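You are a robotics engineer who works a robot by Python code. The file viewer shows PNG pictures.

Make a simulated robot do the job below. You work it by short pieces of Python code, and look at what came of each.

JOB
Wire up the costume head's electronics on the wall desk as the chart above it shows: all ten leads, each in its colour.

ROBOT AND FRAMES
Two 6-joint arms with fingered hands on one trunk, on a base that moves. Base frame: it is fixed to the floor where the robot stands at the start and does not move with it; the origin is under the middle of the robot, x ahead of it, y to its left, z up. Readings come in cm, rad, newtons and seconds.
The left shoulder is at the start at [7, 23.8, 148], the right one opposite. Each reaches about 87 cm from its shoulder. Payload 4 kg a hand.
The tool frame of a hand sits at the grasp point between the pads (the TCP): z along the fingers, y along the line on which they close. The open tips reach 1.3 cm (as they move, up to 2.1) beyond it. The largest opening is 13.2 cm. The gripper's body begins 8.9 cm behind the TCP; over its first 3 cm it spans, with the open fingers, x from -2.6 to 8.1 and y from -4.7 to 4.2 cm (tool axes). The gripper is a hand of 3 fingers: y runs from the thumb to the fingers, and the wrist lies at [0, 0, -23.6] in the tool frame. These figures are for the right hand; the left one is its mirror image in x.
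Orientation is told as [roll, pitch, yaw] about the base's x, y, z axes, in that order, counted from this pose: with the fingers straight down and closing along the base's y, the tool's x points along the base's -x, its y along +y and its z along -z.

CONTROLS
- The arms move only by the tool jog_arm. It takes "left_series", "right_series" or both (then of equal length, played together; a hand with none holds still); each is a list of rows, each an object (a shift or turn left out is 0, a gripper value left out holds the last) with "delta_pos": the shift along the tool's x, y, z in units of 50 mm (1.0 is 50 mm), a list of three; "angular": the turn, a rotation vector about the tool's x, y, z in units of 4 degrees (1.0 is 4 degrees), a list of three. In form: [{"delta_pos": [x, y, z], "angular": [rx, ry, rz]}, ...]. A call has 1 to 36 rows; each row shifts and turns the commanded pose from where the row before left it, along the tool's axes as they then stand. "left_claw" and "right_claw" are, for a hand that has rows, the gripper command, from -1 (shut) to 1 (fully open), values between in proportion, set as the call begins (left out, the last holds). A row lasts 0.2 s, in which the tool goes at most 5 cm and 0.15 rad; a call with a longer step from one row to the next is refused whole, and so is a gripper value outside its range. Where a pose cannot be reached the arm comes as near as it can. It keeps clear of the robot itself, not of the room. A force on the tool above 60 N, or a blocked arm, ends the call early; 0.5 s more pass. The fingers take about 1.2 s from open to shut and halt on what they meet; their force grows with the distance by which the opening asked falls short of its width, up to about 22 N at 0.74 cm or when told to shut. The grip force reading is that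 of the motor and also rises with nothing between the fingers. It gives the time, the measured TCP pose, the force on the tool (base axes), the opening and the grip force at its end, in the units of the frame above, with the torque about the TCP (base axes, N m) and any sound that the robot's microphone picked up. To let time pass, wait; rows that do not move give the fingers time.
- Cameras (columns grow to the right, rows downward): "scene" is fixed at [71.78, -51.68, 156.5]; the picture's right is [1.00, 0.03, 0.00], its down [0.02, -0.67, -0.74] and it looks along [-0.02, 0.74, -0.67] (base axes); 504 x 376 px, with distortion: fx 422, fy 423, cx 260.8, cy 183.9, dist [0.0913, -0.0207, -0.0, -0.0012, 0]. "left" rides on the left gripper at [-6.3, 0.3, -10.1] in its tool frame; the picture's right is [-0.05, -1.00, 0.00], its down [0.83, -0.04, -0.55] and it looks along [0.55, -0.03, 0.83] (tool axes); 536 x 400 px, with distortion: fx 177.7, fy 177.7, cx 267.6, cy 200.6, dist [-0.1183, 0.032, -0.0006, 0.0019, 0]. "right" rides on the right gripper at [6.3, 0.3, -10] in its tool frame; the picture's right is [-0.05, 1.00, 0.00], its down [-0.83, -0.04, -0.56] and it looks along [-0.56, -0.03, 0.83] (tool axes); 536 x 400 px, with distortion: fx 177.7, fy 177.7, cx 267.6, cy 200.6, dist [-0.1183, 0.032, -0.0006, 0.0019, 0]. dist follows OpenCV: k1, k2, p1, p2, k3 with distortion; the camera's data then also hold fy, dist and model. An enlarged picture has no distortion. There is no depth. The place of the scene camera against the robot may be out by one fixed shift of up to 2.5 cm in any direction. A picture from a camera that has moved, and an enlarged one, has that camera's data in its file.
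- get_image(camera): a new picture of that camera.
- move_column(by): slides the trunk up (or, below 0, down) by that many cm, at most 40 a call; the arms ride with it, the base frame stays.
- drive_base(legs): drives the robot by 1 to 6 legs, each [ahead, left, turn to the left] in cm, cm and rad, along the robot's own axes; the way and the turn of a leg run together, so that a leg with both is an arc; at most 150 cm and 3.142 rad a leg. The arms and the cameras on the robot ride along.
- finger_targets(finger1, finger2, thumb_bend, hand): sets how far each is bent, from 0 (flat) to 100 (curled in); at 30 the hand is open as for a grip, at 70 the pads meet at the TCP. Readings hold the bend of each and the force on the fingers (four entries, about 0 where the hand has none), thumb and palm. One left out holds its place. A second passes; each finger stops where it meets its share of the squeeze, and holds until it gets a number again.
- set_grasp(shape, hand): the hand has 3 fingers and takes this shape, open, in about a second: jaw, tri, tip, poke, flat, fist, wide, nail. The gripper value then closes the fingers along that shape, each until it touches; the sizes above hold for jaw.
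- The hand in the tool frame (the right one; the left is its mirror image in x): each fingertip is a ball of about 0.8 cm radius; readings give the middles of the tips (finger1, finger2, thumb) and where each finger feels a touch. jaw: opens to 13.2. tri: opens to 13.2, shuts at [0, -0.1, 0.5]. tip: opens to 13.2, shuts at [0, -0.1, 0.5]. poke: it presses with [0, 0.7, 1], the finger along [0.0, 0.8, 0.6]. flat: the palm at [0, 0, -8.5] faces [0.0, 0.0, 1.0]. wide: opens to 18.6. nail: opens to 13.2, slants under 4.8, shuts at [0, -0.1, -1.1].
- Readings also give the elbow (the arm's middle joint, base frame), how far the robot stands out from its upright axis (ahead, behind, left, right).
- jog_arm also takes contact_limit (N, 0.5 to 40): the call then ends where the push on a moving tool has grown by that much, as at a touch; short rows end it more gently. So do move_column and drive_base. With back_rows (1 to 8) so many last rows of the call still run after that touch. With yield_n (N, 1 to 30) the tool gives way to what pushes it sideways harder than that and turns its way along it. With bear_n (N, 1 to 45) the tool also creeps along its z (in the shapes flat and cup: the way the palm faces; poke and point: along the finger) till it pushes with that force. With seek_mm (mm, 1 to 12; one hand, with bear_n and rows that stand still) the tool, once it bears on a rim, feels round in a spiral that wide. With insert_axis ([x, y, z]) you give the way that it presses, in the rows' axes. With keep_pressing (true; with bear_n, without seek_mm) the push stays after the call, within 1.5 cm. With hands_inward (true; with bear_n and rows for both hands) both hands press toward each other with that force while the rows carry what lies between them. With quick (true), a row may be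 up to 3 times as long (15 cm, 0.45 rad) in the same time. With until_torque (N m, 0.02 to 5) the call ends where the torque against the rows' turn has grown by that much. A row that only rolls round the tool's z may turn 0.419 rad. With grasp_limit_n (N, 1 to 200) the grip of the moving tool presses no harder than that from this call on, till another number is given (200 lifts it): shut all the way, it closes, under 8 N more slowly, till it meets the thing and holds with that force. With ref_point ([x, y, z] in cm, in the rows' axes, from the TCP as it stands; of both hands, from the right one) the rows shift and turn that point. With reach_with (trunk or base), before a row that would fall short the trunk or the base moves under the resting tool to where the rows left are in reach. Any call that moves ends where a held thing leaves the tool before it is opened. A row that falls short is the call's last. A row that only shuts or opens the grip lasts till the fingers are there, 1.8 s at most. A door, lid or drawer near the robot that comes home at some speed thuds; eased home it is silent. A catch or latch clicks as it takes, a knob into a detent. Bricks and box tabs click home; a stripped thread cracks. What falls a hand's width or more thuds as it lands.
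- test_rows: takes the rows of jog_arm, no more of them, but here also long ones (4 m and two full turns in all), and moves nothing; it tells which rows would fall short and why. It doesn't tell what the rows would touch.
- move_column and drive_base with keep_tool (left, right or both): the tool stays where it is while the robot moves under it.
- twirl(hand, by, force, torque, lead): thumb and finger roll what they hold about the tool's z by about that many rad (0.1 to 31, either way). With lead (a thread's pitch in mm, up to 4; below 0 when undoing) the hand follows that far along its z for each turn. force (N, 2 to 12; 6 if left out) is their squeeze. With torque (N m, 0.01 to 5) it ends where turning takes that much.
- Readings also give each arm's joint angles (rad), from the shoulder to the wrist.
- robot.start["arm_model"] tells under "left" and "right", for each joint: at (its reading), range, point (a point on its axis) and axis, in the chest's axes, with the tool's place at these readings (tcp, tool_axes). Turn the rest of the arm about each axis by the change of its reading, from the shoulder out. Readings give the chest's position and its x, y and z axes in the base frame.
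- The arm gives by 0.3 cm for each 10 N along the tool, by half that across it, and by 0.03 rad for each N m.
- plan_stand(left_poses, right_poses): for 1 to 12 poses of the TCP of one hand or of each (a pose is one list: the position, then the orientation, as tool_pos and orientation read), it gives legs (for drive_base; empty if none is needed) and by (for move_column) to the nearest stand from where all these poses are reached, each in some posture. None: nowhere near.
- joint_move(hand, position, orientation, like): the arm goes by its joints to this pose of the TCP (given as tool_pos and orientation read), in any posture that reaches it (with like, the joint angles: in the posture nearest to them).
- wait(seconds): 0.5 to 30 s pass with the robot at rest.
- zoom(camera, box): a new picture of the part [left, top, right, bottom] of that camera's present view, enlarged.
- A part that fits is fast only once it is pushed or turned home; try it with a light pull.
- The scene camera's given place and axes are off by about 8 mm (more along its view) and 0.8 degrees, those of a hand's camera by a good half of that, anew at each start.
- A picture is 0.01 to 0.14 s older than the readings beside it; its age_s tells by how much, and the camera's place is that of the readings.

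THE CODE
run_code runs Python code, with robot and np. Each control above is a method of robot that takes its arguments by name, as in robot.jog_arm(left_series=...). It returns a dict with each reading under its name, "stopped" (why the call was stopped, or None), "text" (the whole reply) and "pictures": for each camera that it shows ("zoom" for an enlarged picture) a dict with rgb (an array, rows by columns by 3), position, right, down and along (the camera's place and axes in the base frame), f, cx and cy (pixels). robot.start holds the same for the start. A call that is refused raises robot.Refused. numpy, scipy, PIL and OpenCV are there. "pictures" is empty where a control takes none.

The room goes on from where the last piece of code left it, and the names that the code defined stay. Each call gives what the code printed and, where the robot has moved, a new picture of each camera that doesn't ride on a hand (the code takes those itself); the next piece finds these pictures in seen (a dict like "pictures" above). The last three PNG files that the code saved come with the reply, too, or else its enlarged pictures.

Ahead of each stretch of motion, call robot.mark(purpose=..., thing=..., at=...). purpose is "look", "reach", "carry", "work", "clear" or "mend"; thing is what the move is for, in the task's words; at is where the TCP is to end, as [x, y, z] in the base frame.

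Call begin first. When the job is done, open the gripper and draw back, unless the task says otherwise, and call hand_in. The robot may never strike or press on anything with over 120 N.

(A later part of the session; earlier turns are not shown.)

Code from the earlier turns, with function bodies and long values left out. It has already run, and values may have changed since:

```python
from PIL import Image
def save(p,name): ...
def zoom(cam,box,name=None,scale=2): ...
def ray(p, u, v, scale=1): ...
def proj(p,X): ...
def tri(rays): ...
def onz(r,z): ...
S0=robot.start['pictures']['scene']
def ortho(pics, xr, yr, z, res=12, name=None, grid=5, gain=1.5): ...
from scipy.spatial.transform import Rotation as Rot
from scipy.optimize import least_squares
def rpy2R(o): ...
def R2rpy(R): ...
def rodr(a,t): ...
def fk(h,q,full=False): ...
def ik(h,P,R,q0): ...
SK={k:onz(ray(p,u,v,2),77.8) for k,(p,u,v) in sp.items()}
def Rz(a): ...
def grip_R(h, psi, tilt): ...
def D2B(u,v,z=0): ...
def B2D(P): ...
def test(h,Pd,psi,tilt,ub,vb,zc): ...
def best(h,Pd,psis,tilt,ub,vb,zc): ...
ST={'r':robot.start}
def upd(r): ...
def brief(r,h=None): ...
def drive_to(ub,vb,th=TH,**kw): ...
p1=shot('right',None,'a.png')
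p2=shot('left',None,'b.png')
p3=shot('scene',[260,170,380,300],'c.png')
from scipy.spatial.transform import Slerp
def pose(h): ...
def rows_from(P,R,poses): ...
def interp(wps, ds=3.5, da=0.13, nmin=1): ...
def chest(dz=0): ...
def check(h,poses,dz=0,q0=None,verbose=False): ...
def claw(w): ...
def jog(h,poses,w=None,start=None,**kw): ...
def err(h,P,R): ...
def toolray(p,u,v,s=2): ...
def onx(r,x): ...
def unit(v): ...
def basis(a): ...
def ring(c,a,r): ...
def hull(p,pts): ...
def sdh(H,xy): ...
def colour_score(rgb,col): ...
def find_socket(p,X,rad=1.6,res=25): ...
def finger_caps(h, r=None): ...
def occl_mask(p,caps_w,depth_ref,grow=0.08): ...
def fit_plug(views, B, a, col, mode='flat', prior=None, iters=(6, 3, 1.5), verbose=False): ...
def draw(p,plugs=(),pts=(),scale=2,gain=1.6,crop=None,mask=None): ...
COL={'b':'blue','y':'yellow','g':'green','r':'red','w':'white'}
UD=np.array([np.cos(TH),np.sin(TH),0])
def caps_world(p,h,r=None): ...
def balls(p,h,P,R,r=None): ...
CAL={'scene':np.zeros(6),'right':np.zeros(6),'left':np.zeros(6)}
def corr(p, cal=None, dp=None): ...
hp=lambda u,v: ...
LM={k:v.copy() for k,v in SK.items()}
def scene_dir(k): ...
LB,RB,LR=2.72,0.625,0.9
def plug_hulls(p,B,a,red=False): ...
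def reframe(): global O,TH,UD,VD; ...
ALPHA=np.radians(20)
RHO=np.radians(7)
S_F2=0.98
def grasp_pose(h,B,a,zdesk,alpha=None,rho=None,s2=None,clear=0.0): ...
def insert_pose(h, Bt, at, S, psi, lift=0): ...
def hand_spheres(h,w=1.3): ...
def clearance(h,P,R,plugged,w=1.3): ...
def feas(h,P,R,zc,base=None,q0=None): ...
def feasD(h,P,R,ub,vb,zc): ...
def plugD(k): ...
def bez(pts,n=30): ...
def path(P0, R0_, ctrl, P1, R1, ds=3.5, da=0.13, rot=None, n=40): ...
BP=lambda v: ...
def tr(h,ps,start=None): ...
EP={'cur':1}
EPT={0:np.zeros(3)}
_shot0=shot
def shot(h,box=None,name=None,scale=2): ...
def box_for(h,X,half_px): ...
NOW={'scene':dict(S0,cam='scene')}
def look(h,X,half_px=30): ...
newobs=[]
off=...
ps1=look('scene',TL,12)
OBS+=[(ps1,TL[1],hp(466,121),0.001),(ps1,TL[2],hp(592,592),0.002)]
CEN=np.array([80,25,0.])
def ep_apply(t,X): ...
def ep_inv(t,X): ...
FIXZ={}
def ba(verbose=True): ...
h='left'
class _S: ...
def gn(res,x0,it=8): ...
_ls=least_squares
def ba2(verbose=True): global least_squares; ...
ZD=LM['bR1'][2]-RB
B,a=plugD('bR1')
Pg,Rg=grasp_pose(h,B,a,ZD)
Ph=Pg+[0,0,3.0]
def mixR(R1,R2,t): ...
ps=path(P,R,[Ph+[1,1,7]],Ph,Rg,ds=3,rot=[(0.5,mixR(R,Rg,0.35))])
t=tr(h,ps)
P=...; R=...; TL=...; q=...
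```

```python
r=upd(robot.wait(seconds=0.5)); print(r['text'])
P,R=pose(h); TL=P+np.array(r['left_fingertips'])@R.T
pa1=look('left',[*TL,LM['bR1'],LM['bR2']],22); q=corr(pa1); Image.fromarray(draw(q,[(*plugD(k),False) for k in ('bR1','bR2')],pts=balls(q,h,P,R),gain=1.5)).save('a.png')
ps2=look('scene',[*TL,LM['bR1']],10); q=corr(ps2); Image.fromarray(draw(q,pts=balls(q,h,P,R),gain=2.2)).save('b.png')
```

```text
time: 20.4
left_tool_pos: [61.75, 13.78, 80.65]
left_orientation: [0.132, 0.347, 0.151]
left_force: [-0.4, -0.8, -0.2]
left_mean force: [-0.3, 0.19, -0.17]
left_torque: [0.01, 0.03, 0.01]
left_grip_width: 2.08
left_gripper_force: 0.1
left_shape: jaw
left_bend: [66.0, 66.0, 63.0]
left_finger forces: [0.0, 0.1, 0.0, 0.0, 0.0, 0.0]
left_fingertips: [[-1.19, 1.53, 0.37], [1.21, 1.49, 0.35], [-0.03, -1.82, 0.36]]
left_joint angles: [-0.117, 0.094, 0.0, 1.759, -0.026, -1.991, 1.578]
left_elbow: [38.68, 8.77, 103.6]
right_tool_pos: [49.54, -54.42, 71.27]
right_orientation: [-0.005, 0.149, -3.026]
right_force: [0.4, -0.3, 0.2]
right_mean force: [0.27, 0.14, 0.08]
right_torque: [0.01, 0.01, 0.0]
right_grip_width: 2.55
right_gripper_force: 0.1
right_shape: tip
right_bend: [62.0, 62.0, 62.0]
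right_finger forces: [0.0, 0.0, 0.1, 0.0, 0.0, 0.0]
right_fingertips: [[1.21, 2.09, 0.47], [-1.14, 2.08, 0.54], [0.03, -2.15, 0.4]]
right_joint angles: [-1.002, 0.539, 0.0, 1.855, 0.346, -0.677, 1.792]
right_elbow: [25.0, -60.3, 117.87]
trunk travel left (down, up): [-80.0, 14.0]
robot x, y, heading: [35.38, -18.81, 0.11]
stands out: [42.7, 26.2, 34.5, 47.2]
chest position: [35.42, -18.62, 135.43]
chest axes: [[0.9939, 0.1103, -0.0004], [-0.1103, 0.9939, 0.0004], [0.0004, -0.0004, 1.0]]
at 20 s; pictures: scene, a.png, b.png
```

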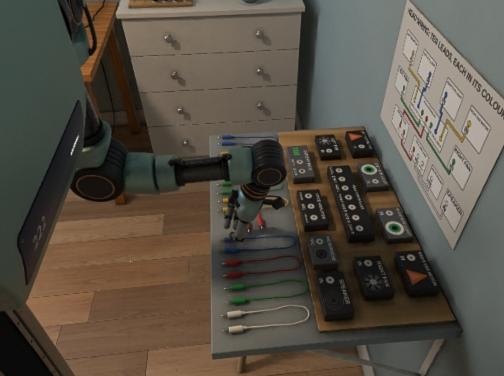

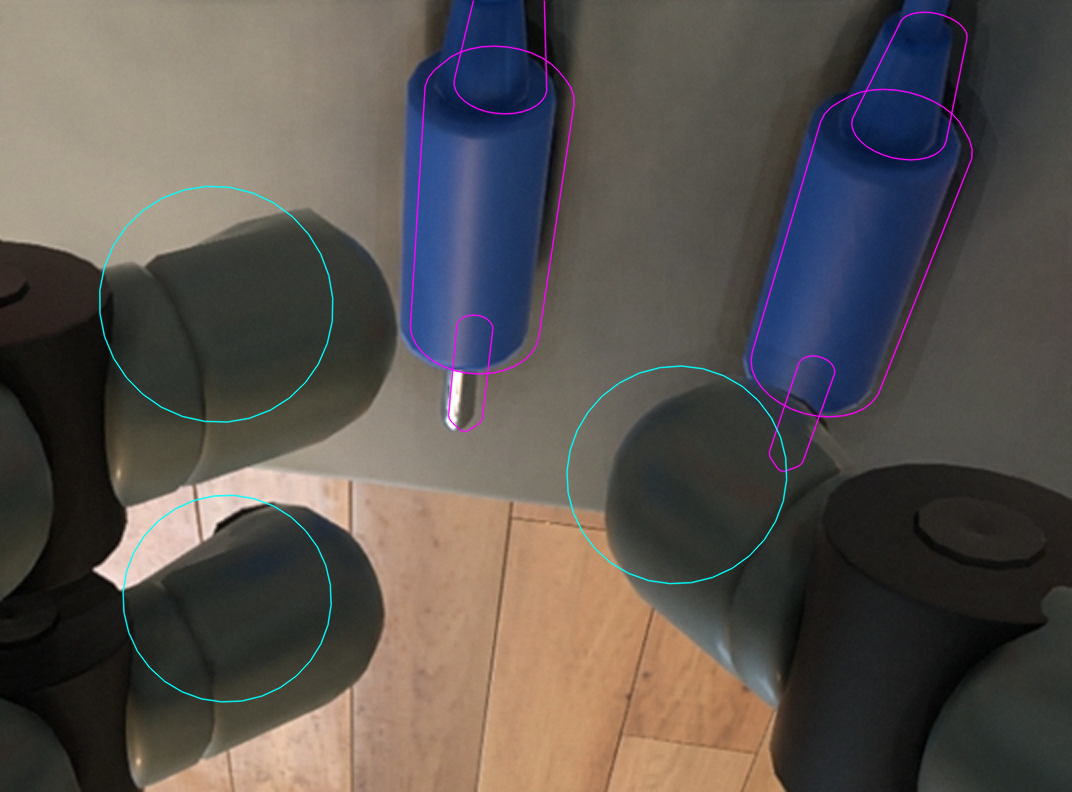

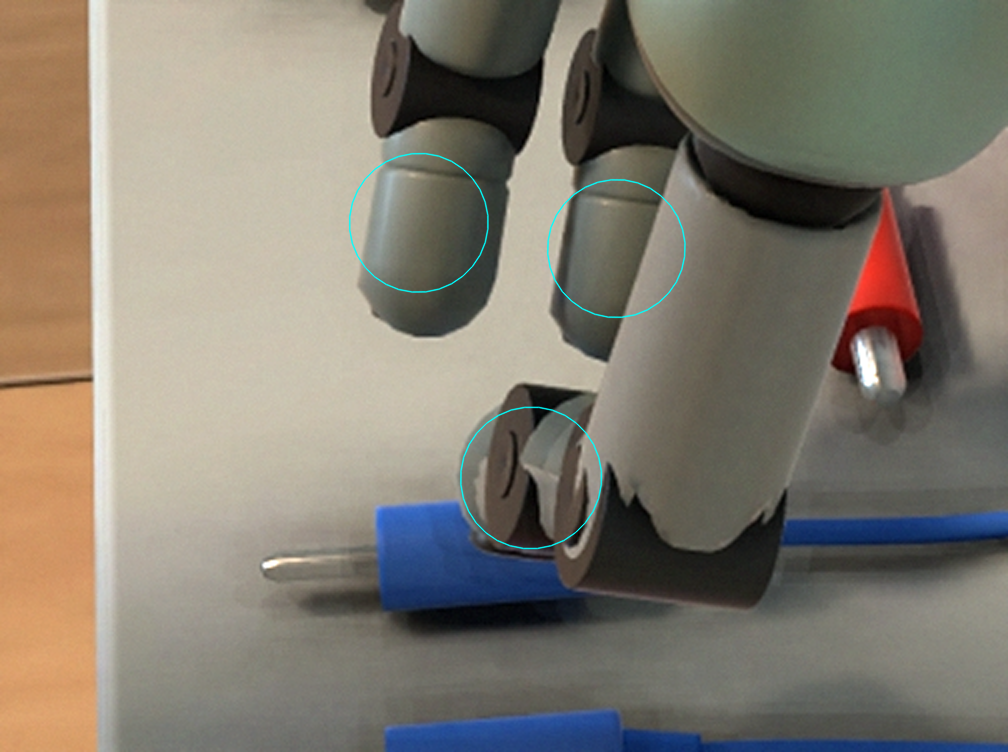

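```python
pa2=look('left',[*TL,LM['bR1']+UD*2.5,LM['bR2']+UD*2.5,LM['rR2']],15); q=corr(pa2); om=occl_mask(q,caps_world(q,h),99,0.45); pls=[]
for k in ('bR1','bR2','rR1','rR2'):
    B,a=plugD(k); B,a,e=fit_plug([(q,om)],B,a,COL[k[0]],iters=(12,5,2)); B3,a3,e3=fit_plug([(q,om)],B,a,COL[k[0]],mode='free',iters=(3,2))
    print(k,B+a*LB/2-LM[k],round(e,2),round(np.arctan2(a[1],a[0])-np.arctan2(*scene_dir(k)[0][1::-1]),3),'free',B3+a3*LB/2-LM[k],round(e3,2)); pls.append((B,a,k[0]=='r'))
    if e<0.27: OBS.append((pa2,k,proj(q,B+a*LB/2)[0],0.0015))
Image.fromarray(draw(q,pls,gain=1.3,mask=om)).save('a.png')
vt=[(285,322),(285,600),(712,492)]
for t,uv in zip(TL,vt): OBS.append((pa1,t,hp(*uv),0.02))
OBS+=[(ps2,TL[1],hp(425,270),0.0025),(ps2,TL[0],hp(620,296),0.003),(ps2,TL[2],hp(528,470),0.0025)]
s=ba2(); print(LM['bR1'],LM['EYER'])
for uv,uv2 in zip(vt,[(620,296),(425,270),(528,470)]):
    X,e=tri([ray(corr(pa1),*uv,2),ray(corr(ps2),*uv2,2)]); print(R.T@(X-P),e)
```

```text
bR1 [0.02 0.14 0.  ] 0.13 0.005 free [-0.03  0.14 -0.07] 0.13
bR2 [0.03 0.11 0.  ] 0.16 0.002 free [-0.09  0.06 -0.17] 0.16
rR1 [0.02 0.09 0.  ] 0.15 0.0 free [-0.14 -0.05 -0.22] 0.14
rR2 [-0.    0.05 -0.  ] 0.16 -0.004 free [-0.2  -0.24 -0.31] 0.13
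scene [-0.58  0.56 -0.7 ] [-11.1  11.7   1.3] sd [0.45 0.32 0.28] [1.5 3.9 4.3]
right [-0.21 -0.09 -0.39] [2.4 4.2 5.8] sd [0.08 0.06 0.09] [1.8 3.5 5.1]
left [0.83 0.4  0.46] [ 1.9 -1.7  1.2] sd [0.1  0.1  0.11] [1.8 3.7 4.2]
zs,zp [79.51 76.76] [0.12 0.09] rms 0.86 max 6.9 dp max [0.04 0.09 0.07] EPT {0: array([-0.17,  0.09,  6.7 ])}
[61.09 14.05 76.76] [91.39 19.27 79.51]
[-1.19  1.26  0.38] [0.08, 0.08]
[1.12 1.26 0.41] [0.06, 0.06]
[-0.01 -1.66  0.1 ] [0.11, 0.11]
at 20 s; pictures: a.png
```

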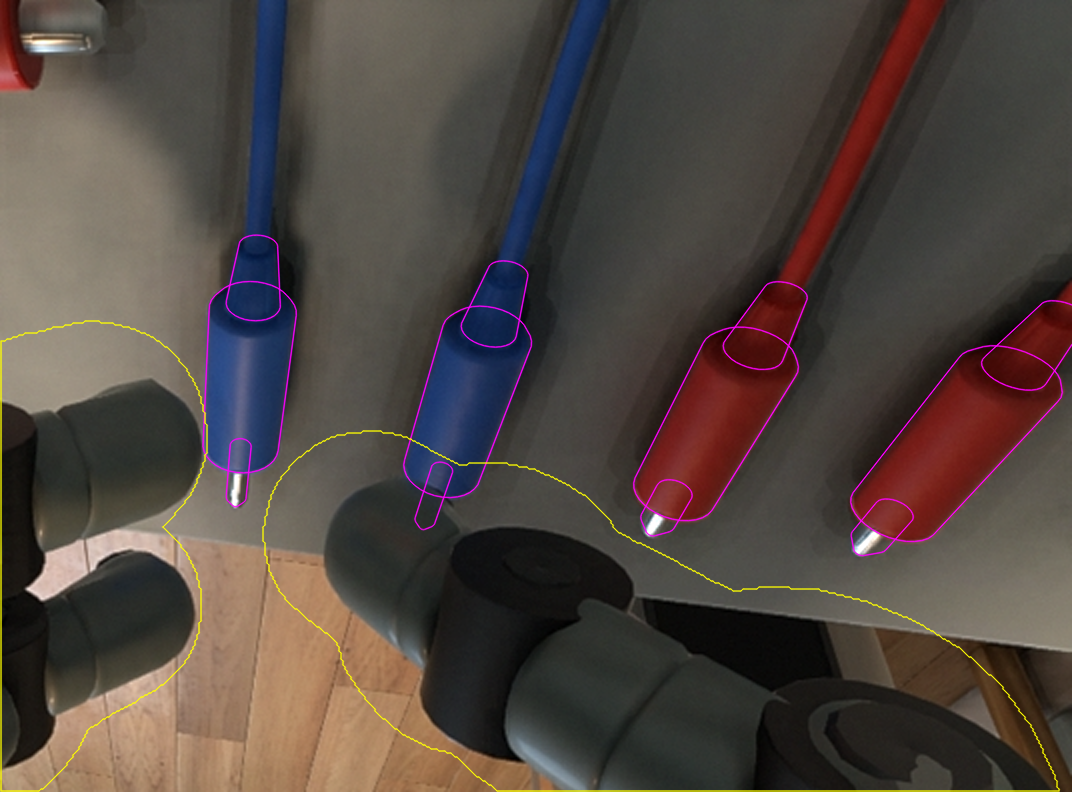

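```python
def grasp_pose(h,B,a,zdesk,alpha=None,rho=None,s2=None,clear=0.0):
    alpha=ALPHA if alpha is None else alpha; rho=RHO if rho is None else rho; s2=S_F2 if s2 is None else s2
    psi=np.arctan2(a[1],a[0]); sg=1 if h=='right' else -1
    R=Rz(psi)@rodr([1,0,0],-sg*rho)@grip_R(h,0,-alpha)
    F1=R@np.array([sg*1.18,1.22,0.38]); F2=R@np.array([-sg*1.15,1.15,0.4]); T=R@np.array([0,-1.55,0.2])
    ah=np.array([np.cos(psi),np.sin(psi),0]); lat=np.array([-ah[1],ah[0],0])
    P=B*[1,1,0]+ah*(s2-F2@ah)-lat*(0.5*(F1+T)@lat); P[2]=zdesk+0.8+clear-min(F1[2],T[2])
    return P,R
q=corr(pa2); B,a=plugD('bR1'); ZD=LM['bR1'][2]-RB; B[2]=ZD+RB
B,a,e=fit_plug([(q,occl_mask(q,caps_world(q,h),99,0.3))],B,a,'blue',iters=(5,2)); print(B,a,e,ZD)
Pg,Rg=grasp_pose(h,B,a,ZD); print(Pg)
P,R=pose(h)
ps=interp([(P,R),(Pg+[0,0,1.5],Rg),(Pg+[0,0,0.45],Rg)],ds=0.6)+[(Pg+[0,0,z],Rg) for z in np.arange(0.35,-0.61,-0.08)]
robot.mark(purpose='reach',thing='blue lead, first plug',at=Pg.tolist())
r=jog(h,ps,w=2.45,contact_limit=2.5); print(r['text']); print(err(h,Pg,Rg))
P,R=pose(h); TL=P+np.array(r['left_fingertips'])@R.T
pa3=look('left',[*TL,LM['bR1']+UD*2],22); q=corr(pa3); Image.fromarray(draw(q,[(B,a,False)],pts=balls(q,h,P,R),gain=1.5)).save('a.png')
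ps3=look('scene',[*TL,LM['bR1']],10); q=corr(ps3); Image.fromarray(draw(q,[(B,a,False)],pts=balls(q,h,P,R),gain=2.2)).save('b.png')
```

```text
[59.74 13.96 76.76] [0.99 0.11 0.  ] 0.13697272133190588 76.13767251129188
[61.91 14.3  77.54]
time: 22.9
left_tool_pos: [62.06, 14.39, 77.88]
left_orientation: [0.13, 0.347, 0.151]
left_force: [-0.4, 1.0, 1.1]
left_torque: [-0.01, 0.01, 0.03]
left_grip_width: 2.42
left_gripper_force: 0.0
left_shape: jaw
left_bend: [63.0, 63.0, 63.0]
left_finger forces: [0.0, 0.1, 0.0, 0.1, 1.3, 0.1]
left_fingertips: [[-1.23, 1.95, 0.49], [1.19, 2.03, 0.49], [-0.03, -2.1, 0.42]]
left_touch: [-, -, [-0.46, -2.41, 1.45]]
left_joint angles: [-0.103, 0.101, 0.0, 1.655, -0.017, -1.902, 1.58]
left_elbow: [38.99, 8.98, 103.15]
right_tool_pos: [49.53, -54.42, 71.27]
right_orientation: [-0.005, 0.151, -3.026]
right_force: [0.5, -0.4, 0.2]
right_torque: [-0.03, 0.03, 0.03]
right_grip_width: 2.55
right_gripper_force: 0.0
right_shape: tip
right_bend: [62.0, 62.0, 62.0]
right_finger forces: [0.0, 0.0, 0.0, 0.0, 0.0, 0.0]
right_fingertips: [[1.21, 2.09, 0.47], [-1.14, 2.08, 0.54], [0.03, -2.15, 0.4]]
right_joint angles: [-1.002, 0.539, 0.0, 1.855, 0.346, -0.677, 1.792]
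right_elbow: [25.0, -60.3, 117.87]
left joints allow a turn about the tool's z of: [4.538, -1.396]
trunk travel left (down, up): [-80.0, 14.0]
robot x, y, heading: [35.38, -18.81, 0.11]
stands out: [43.0, 26.2, 35.3, 47.2]
chest position: [35.4, -18.63, 135.43]
chest axes: [[0.9939, 0.1104, -0.0002], [-0.1104, 0.9939, 0.0005], [0.0003, -0.0005, 1.0]]
stopped in row 10 (left hand): the force on the tool changed by as much as was asked; the commanded pose now lies on the row's line, as far along as the tool got
(array([0.15, 0.09, 0.34]), array([-0.,  0., -0.]))
at 23 s; pictures: scene, a.png, b.png
```

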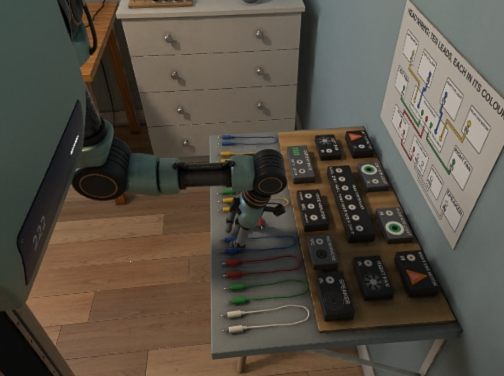

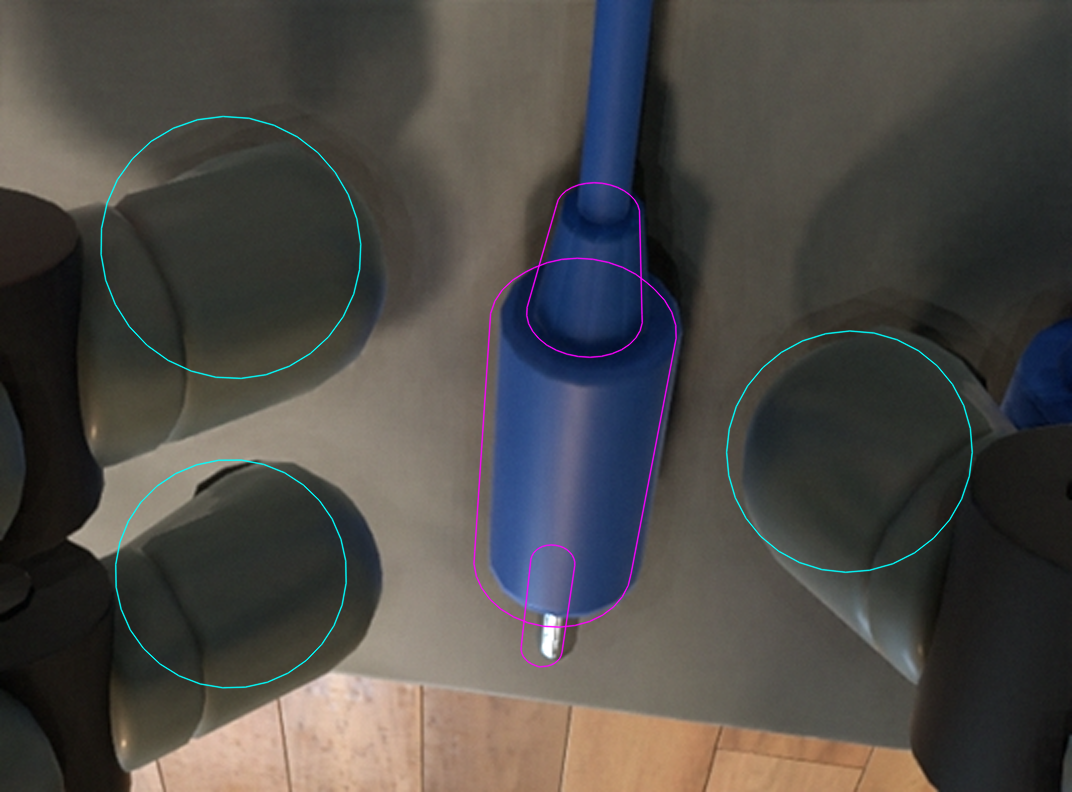

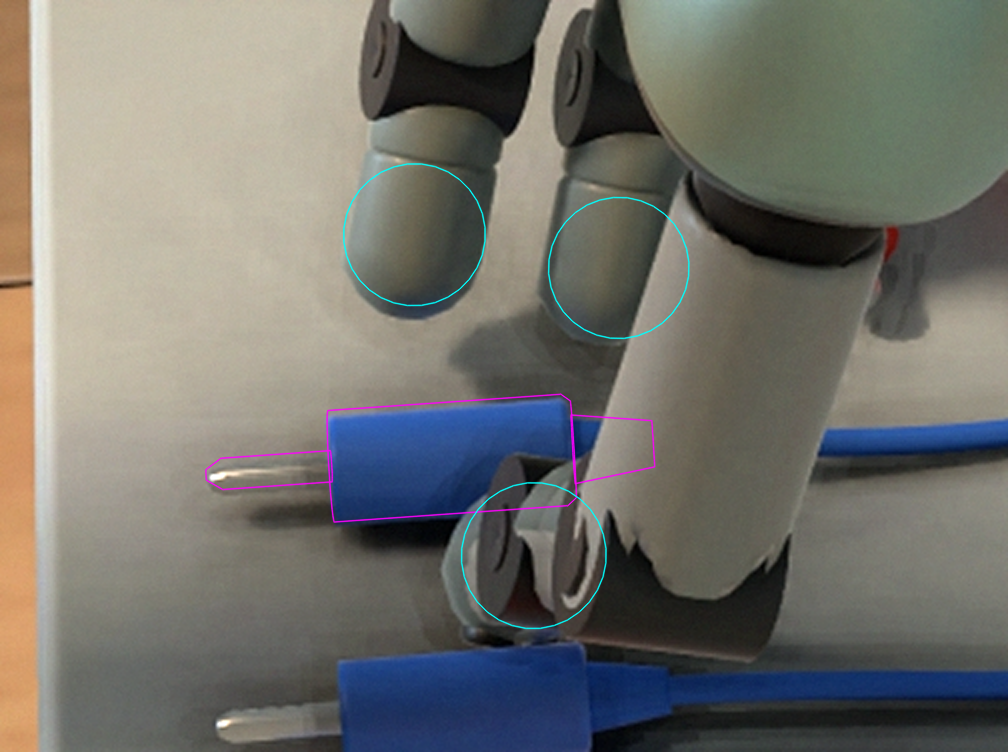

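```python
FIXZ['zp']=(76.08+RB,0.06)
qa,qs=corr(pa3),corr(ps3); caps=caps_world(qa,h)
B3,a3,e=fit_plug([(qa,None)],B,a,'blue',iters=(5,2)); print(B3,a3,e)
for nm,uv,uv2 in zip(['F1','F2','T'],[(268,270),(282,562),(850,455)],[(610,275),(414,247),(516,572)]):
    X,e=tri([ray(qa,*uv,2),ray(qs,*uv2,2)]); d=X-B3; print(nm,R.T@(X-P),e,'s %.2f lat %.2f h %.2f'%(d@a3,d@np.cross([0,0,1],a3),X[2]-76.08))
pz=look('scene',[TL[2]],8); Image.fromarray(draw(corr(pz),gain=2.6)).save('a.png')
pz=shot('right'); 
pz2=shot('right',[230,140,330,215],'b.png')
```

```text
[59.85 13.89 76.76] [0.99 0.12 0.  ] 0.21056622697445024
F1 [-1.11  1.74  0.42] [0.03, 0.03] s 3.18 lat 2.05 h 1.24
F2 [1.16 1.76 0.51] [0.1, 0.1] s 1.01 lat 2.00 h 1.94
T [ 0.11 -2.19  0.65] [0.01, 0.01] s 1.90 lat -1.87 h 0.96
at 23 s; pictures: a.png, b.png
```

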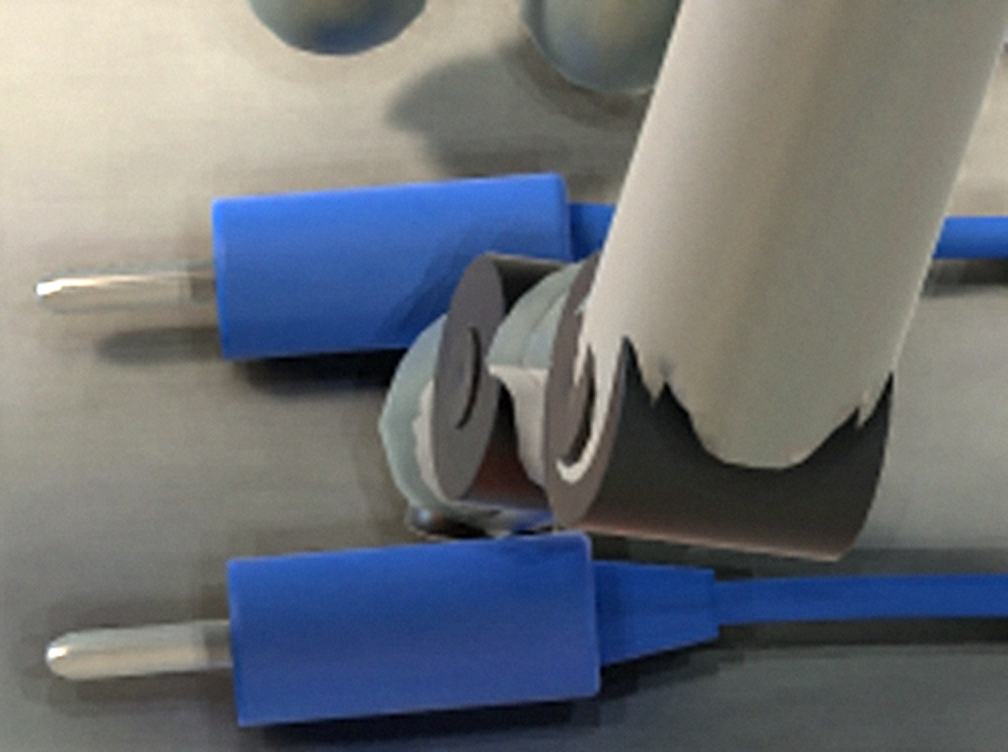

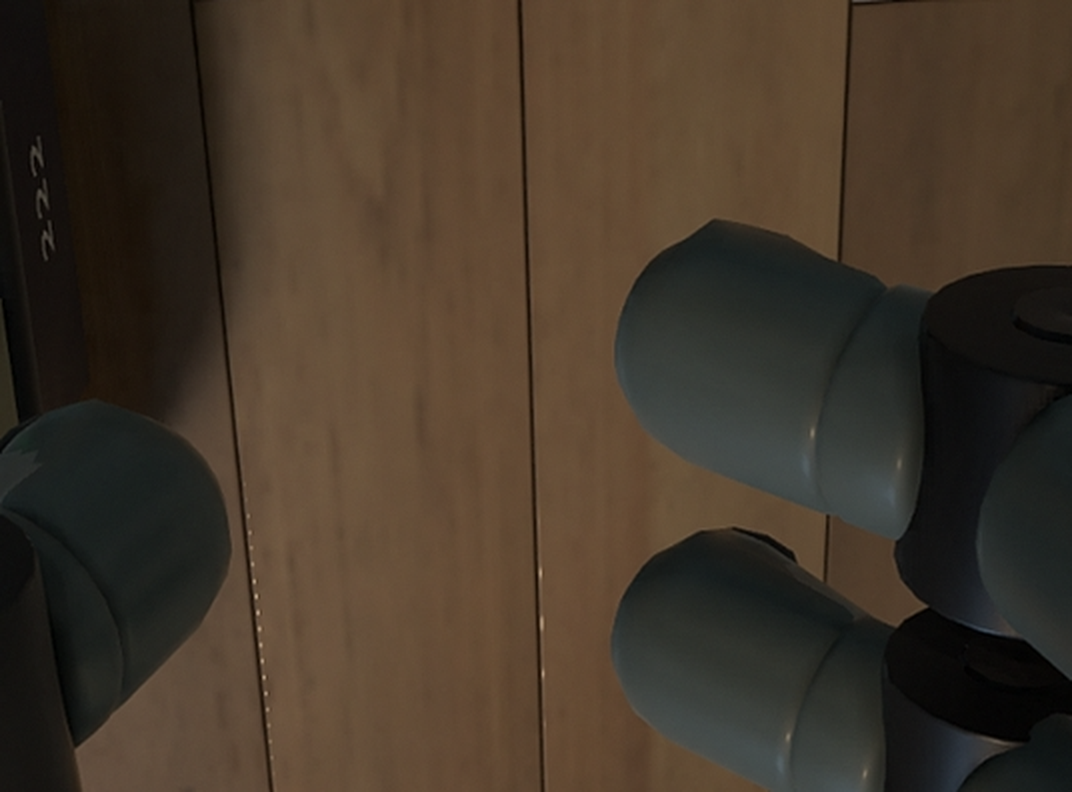

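```python
P,R=pose(h)
Tw=P+R@np.array([0,-2.1,1.2]); dR=rodr(a3,-np.radians(3)); R2=dR@R; P2=Tw+dR@(P-Tw)-a3*0.17-np.cross([0,0,1],a3)*0.15+[0,0,0.02]
print(P2-P)
robot.mark(purpose='reach',thing='blue lead, first plug',at=P2.tolist())
r=jog(h,[(P2,R2)]*5,w=0); print(r['text'])
def twoviews(X,plugs=(),hpx=25,spx=12,names=('a.png','b.png')):
    pa=look('left',X,hpx); ps_=look('scene',X,spx)
    if names:
        Image.fromarray(draw(corr(pa),plugs,gain=1.5)).save(names[0]); Image.fromarray(draw(corr(ps_),plugs,gain=2.2)).save(names[1])
    return pa,ps_
pa4,ps4=twoviews([B3-a3*1.5,B3+a3*4])
```

```text
[-0.16 -0.1  -0.08]
time: 24.5
left_tool_pos: [61.94, 14.34, 77.8]
left_orientation: [0.077, 0.351, 0.136]
left_force: [0.5, 1.6, 3.1]
left_mean force: [0.02, 0.89, 2.87]
left_torque: [0.05, -0.06, 0.0]
left_grip_width: 0.3
left_gripper_force: 4.9
left_shape: jaw
left_bend: [68.0, 70.0, 69.0]
left_finger forces: [4.4, 1.6, 0.0, 0.0, 2.9, 0.0]
left_fingertips: [[-1.23, 1.13, 0.55], [1.18, 0.68, 0.54], [-0.07, -1.11, 0.29]]
left_touch: [[-1.29, 0.83, 1.28], [0.76, 0.42, 1.3], [-0.1, -0.42, 0.78]]
left_joint angles: [-0.106, 0.136, 0.0, 1.658, 0.066, -1.904, 1.581]
left_elbow: [38.83, 9.92, 103.31]
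right_tool_pos: [49.53, -54.42, 71.26]
right_orientation: [-0.005, 0.151, -3.026]
right_force: [-1.0, -0.3, -0.8]
right_mean force: [-0.08, 0.2, 0.08]
right_torque: [0.0, -0.01, 0.0]
right_grip_width: 2.55
right_gripper_force: 0.1
right_shape: tip
right_bend: [62.0, 62.0, 62.0]
right_finger forces: [0.0, 0.0, 0.0, 0.1, 0.0, 0.0]
right_fingertips: [[1.21, 2.09, 0.47], [-1.14, 2.08, 0.54], [0.03, -2.15, 0.4]]
right_joint angles: [-1.002, 0.538, 0.0, 1.855, 0.346, -0.677, 1.792]
right_elbow: [25.0, -60.3, 117.87]
left joints allow a turn about the tool's z of: [4.538, -1.396]
trunk travel left (down, up): [-80.0, 14.0]
robot x, y, heading: [35.39, -18.81, 0.11]
stands out: [42.9, 26.2, 34.7, 47.2]
chest position: [35.41, -18.62, 135.43]
chest axes: [[0.9939, 0.1104, -0.0002], [-0.1104, 0.9939, 0.0005], [0.0003, -0.0004, 1.0]]
at 24 s; pictures: scene, a.png, b.png
```

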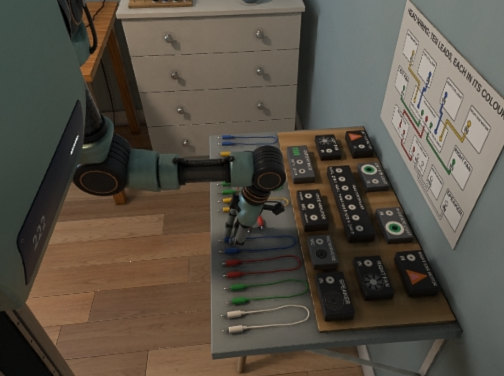

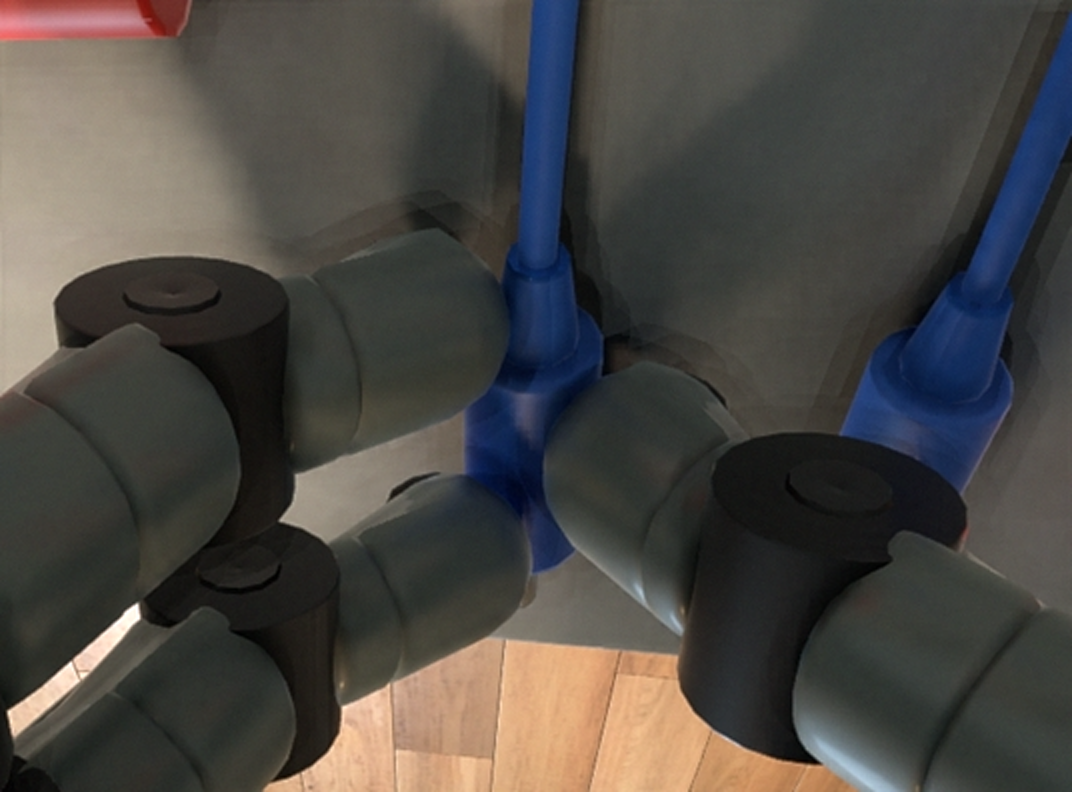

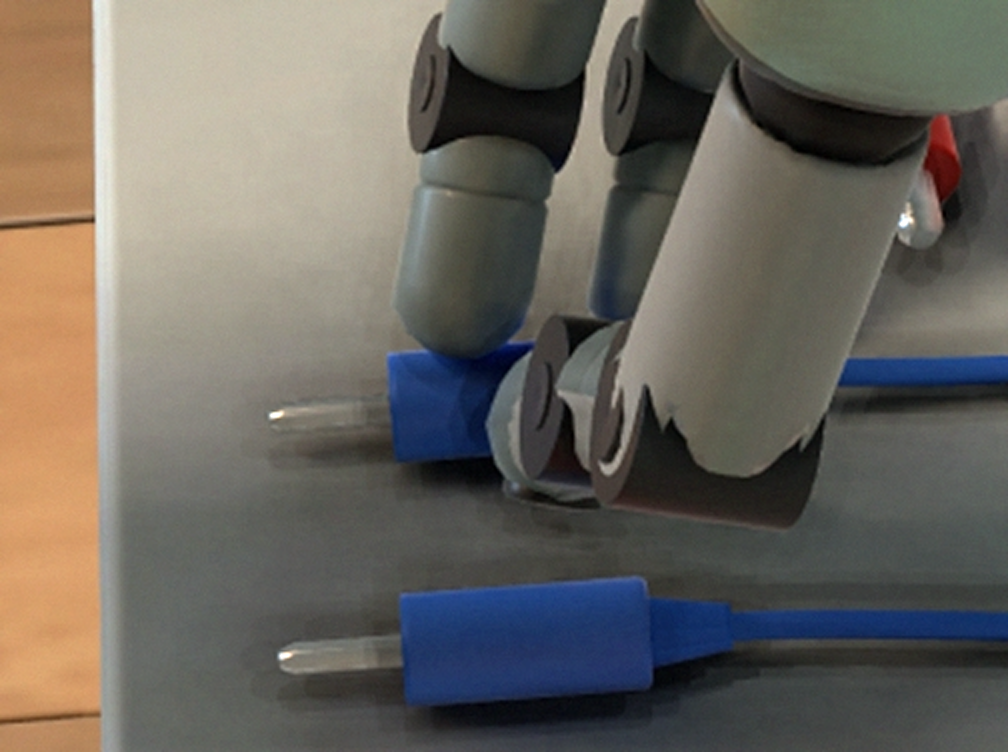

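```python
def fb(r,h='left'):
    print('t',r['time'],'stop',r['stopped'],'P',r[h+'_tool_pos'],'F',r.get(h+'_mean force',r[h+'_force']),'w',r[h+'_grip_width'],'gf',r[h+'_gripper_force'],'bend',r[h+'_bend'],'ff',r[h+'_finger forces'],'tips',r[h+'_fingertips'],'touch',r.get(h+'_touch'))
    ex=[l for l in r['text'].split('\n') if not l.startswith(('time:','left_','right_','trunk travel','robot x','stands out','chest ','left joints','right joints'))]
    if ex: print('  >>',ex)
r=upd(robot.wait(seconds=0.6)); fb(r)
```

```text
t 25.1 stop None P [61.94, 14.33, 77.83] F [0.41, 0.78, 3.44] w 0.2 gf 5.2 bend [68.0, 70.0, 69.0] ff [3.7, 2.4, 0.0, 0.1, 3.9, 0.0] tips [[-1.24, 1.12, 0.57], [1.18, 0.68, 0.54], [0.0, -0.87, 0.29]] touch [[-1.14, 0.71, 0.98], [0.74, 0.51, 1.49], [-0.09, -0.4, 0.79]]
at 25 s; pictures: scene
```

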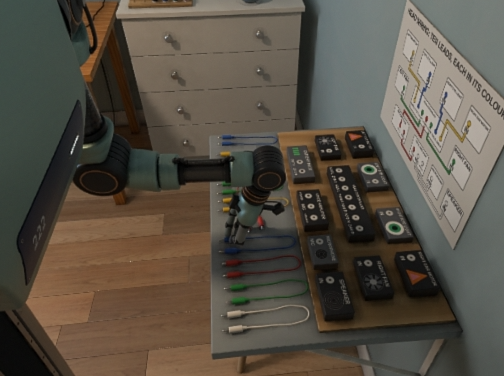

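```python
P,R=pose(h)
pts=P+np.array([[0,0,1],[0,0,-30],[-9,0,-10],[7,0,-20]])@R.T
pz=look('scene',pts,8); q=corr(pz)
lines=[]
for x in range(-8,9,2): lines.append(P+np.array([[x,0,0],[x,0,-30]])@R.T)
for z in range(0,-31,-5): lines.append(P+np.array([[-8,0,z],[8,0,z]])@R.T)
Image.fromarray(draw(q,pts=lines,gain=2.2)).save('a.png')
print(R.T@unit(P-q['position']))
# right hand earlier, seen square from the side of its y axis
p3['cam']='scene'; q=corr(p3); Pq,Rq=p1['P'],p1['R']; lines=[]
for x in range(-8,9,2): lines.append(Pq+np.array([[x,0,0],[x,0,-30]])@Rq.T)
for z in range(0,-31,-5): lines.append(Pq+np.array([[-8,0,z],[8,0,z]])@Rq.T)
Image.fromarray(draw(q,pts=lines,gain=2.2)).save('b.png')
```

```text
[-0.26  0.59  0.76]
at 25 s; pictures: a.png, b.png
```

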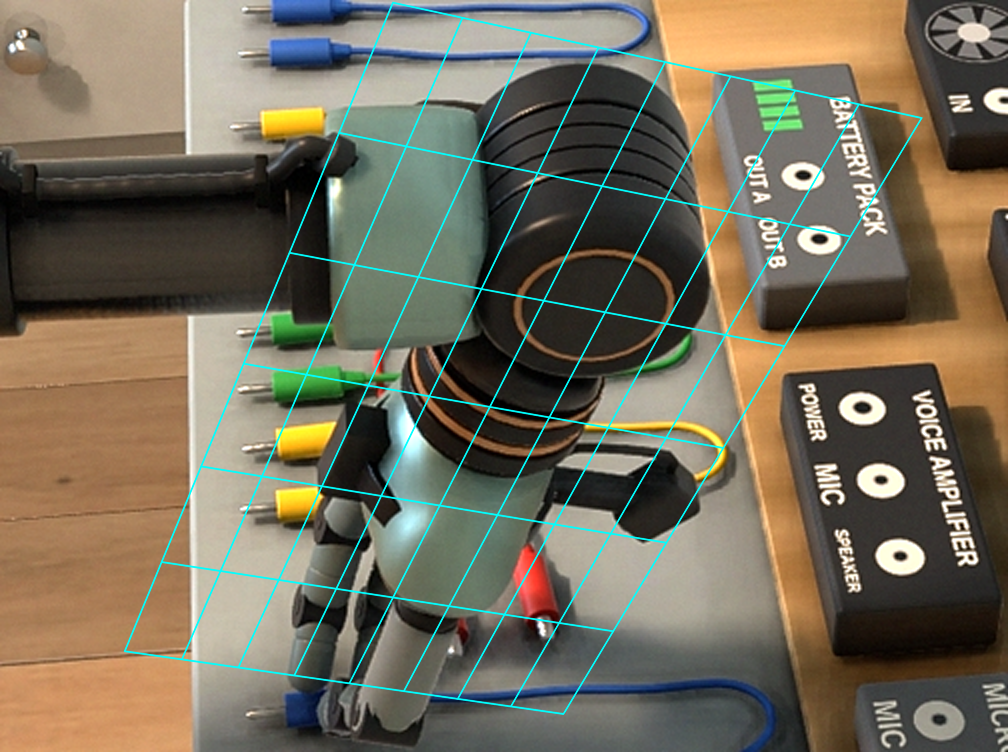

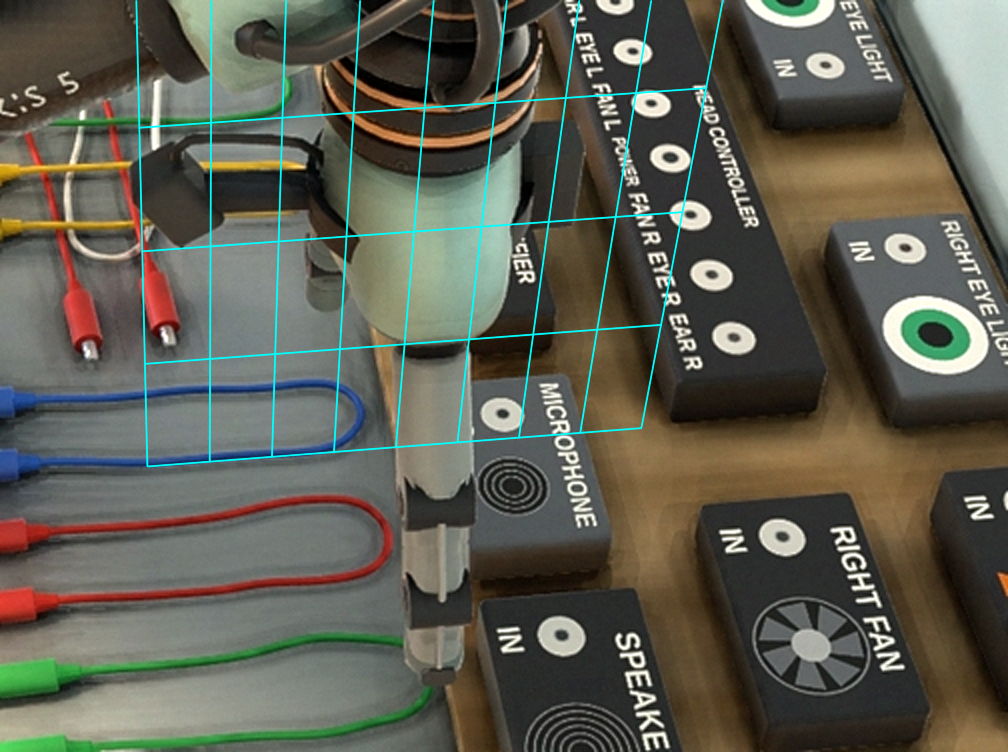

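```python
ZD=76.08
def grasp_pose(h,B,a,zdesk,alpha=None,rho=None,s2=None,clear=0.0):
    alpha=ALPHA if alpha is None else alpha; rho=RHO if rho is None else rho; s2=S_F2 if s2 is None else s2
    psi=np.arctan2(a[1],a[0]); sg=1 if h=='right' else -1
    R=Rz(psi)@rodr([1,0,0],-sg*rho)@grip_R(h,0,-alpha)
    F1=R@np.array([sg*1.18,1.2,0.5]); F2=R@np.array([-sg*1.16,1.15,0.5]); T=R@np.array([0,-1.35,0.4])
    ah=np.array([np.cos(psi),np.sin(psi),0]); lat=np.array([-ah[1],ah[0],0])
    P=B*[1,1,0]+ah*(s2-F2@ah)-lat*(0.5*(F1+T)@lat); P[2]=zdesk+clear-min(F1[2]-0.95,T[2]-1.1)
    return P,R
ALPHA=np.radians(12); RHO=np.radians(5); S_F2=0.8
Pg,Rg=grasp_pose(h,B3,a3,ZD); P,R=pose(h); print(P,Pg)
robot.mark(purpose='mend',thing='blue lead, first plug',at=Pg.tolist())
r=jog(h,interp([(P,R),(Pg+[0,0,0.3],Rg)],da=0.05,nmin=3),w=2.2); fb(r)
pa4,ps4=twoviews([B3-a3*1.5,B3+a3*4],[(B3,a3,False)])
```

```text
[61.94 14.33 77.83] [61.87 14.16 77.69]
t 26.1 stop None P [61.76, 14.05, 77.97] F [-0.7, -0.1, 0.1] w 2.27 gf 0.1 bend [63.0, 63.0, 63.0] ff [0.0, 0.0, 0.0, 0.0, 0.0, 0.0] tips [[-1.19, 1.95, 0.58], [1.2, 1.95, 0.5], [-0.03, -1.9, 0.36]] touch None
at 27 s; pictures: scene, a.png, b.png
```

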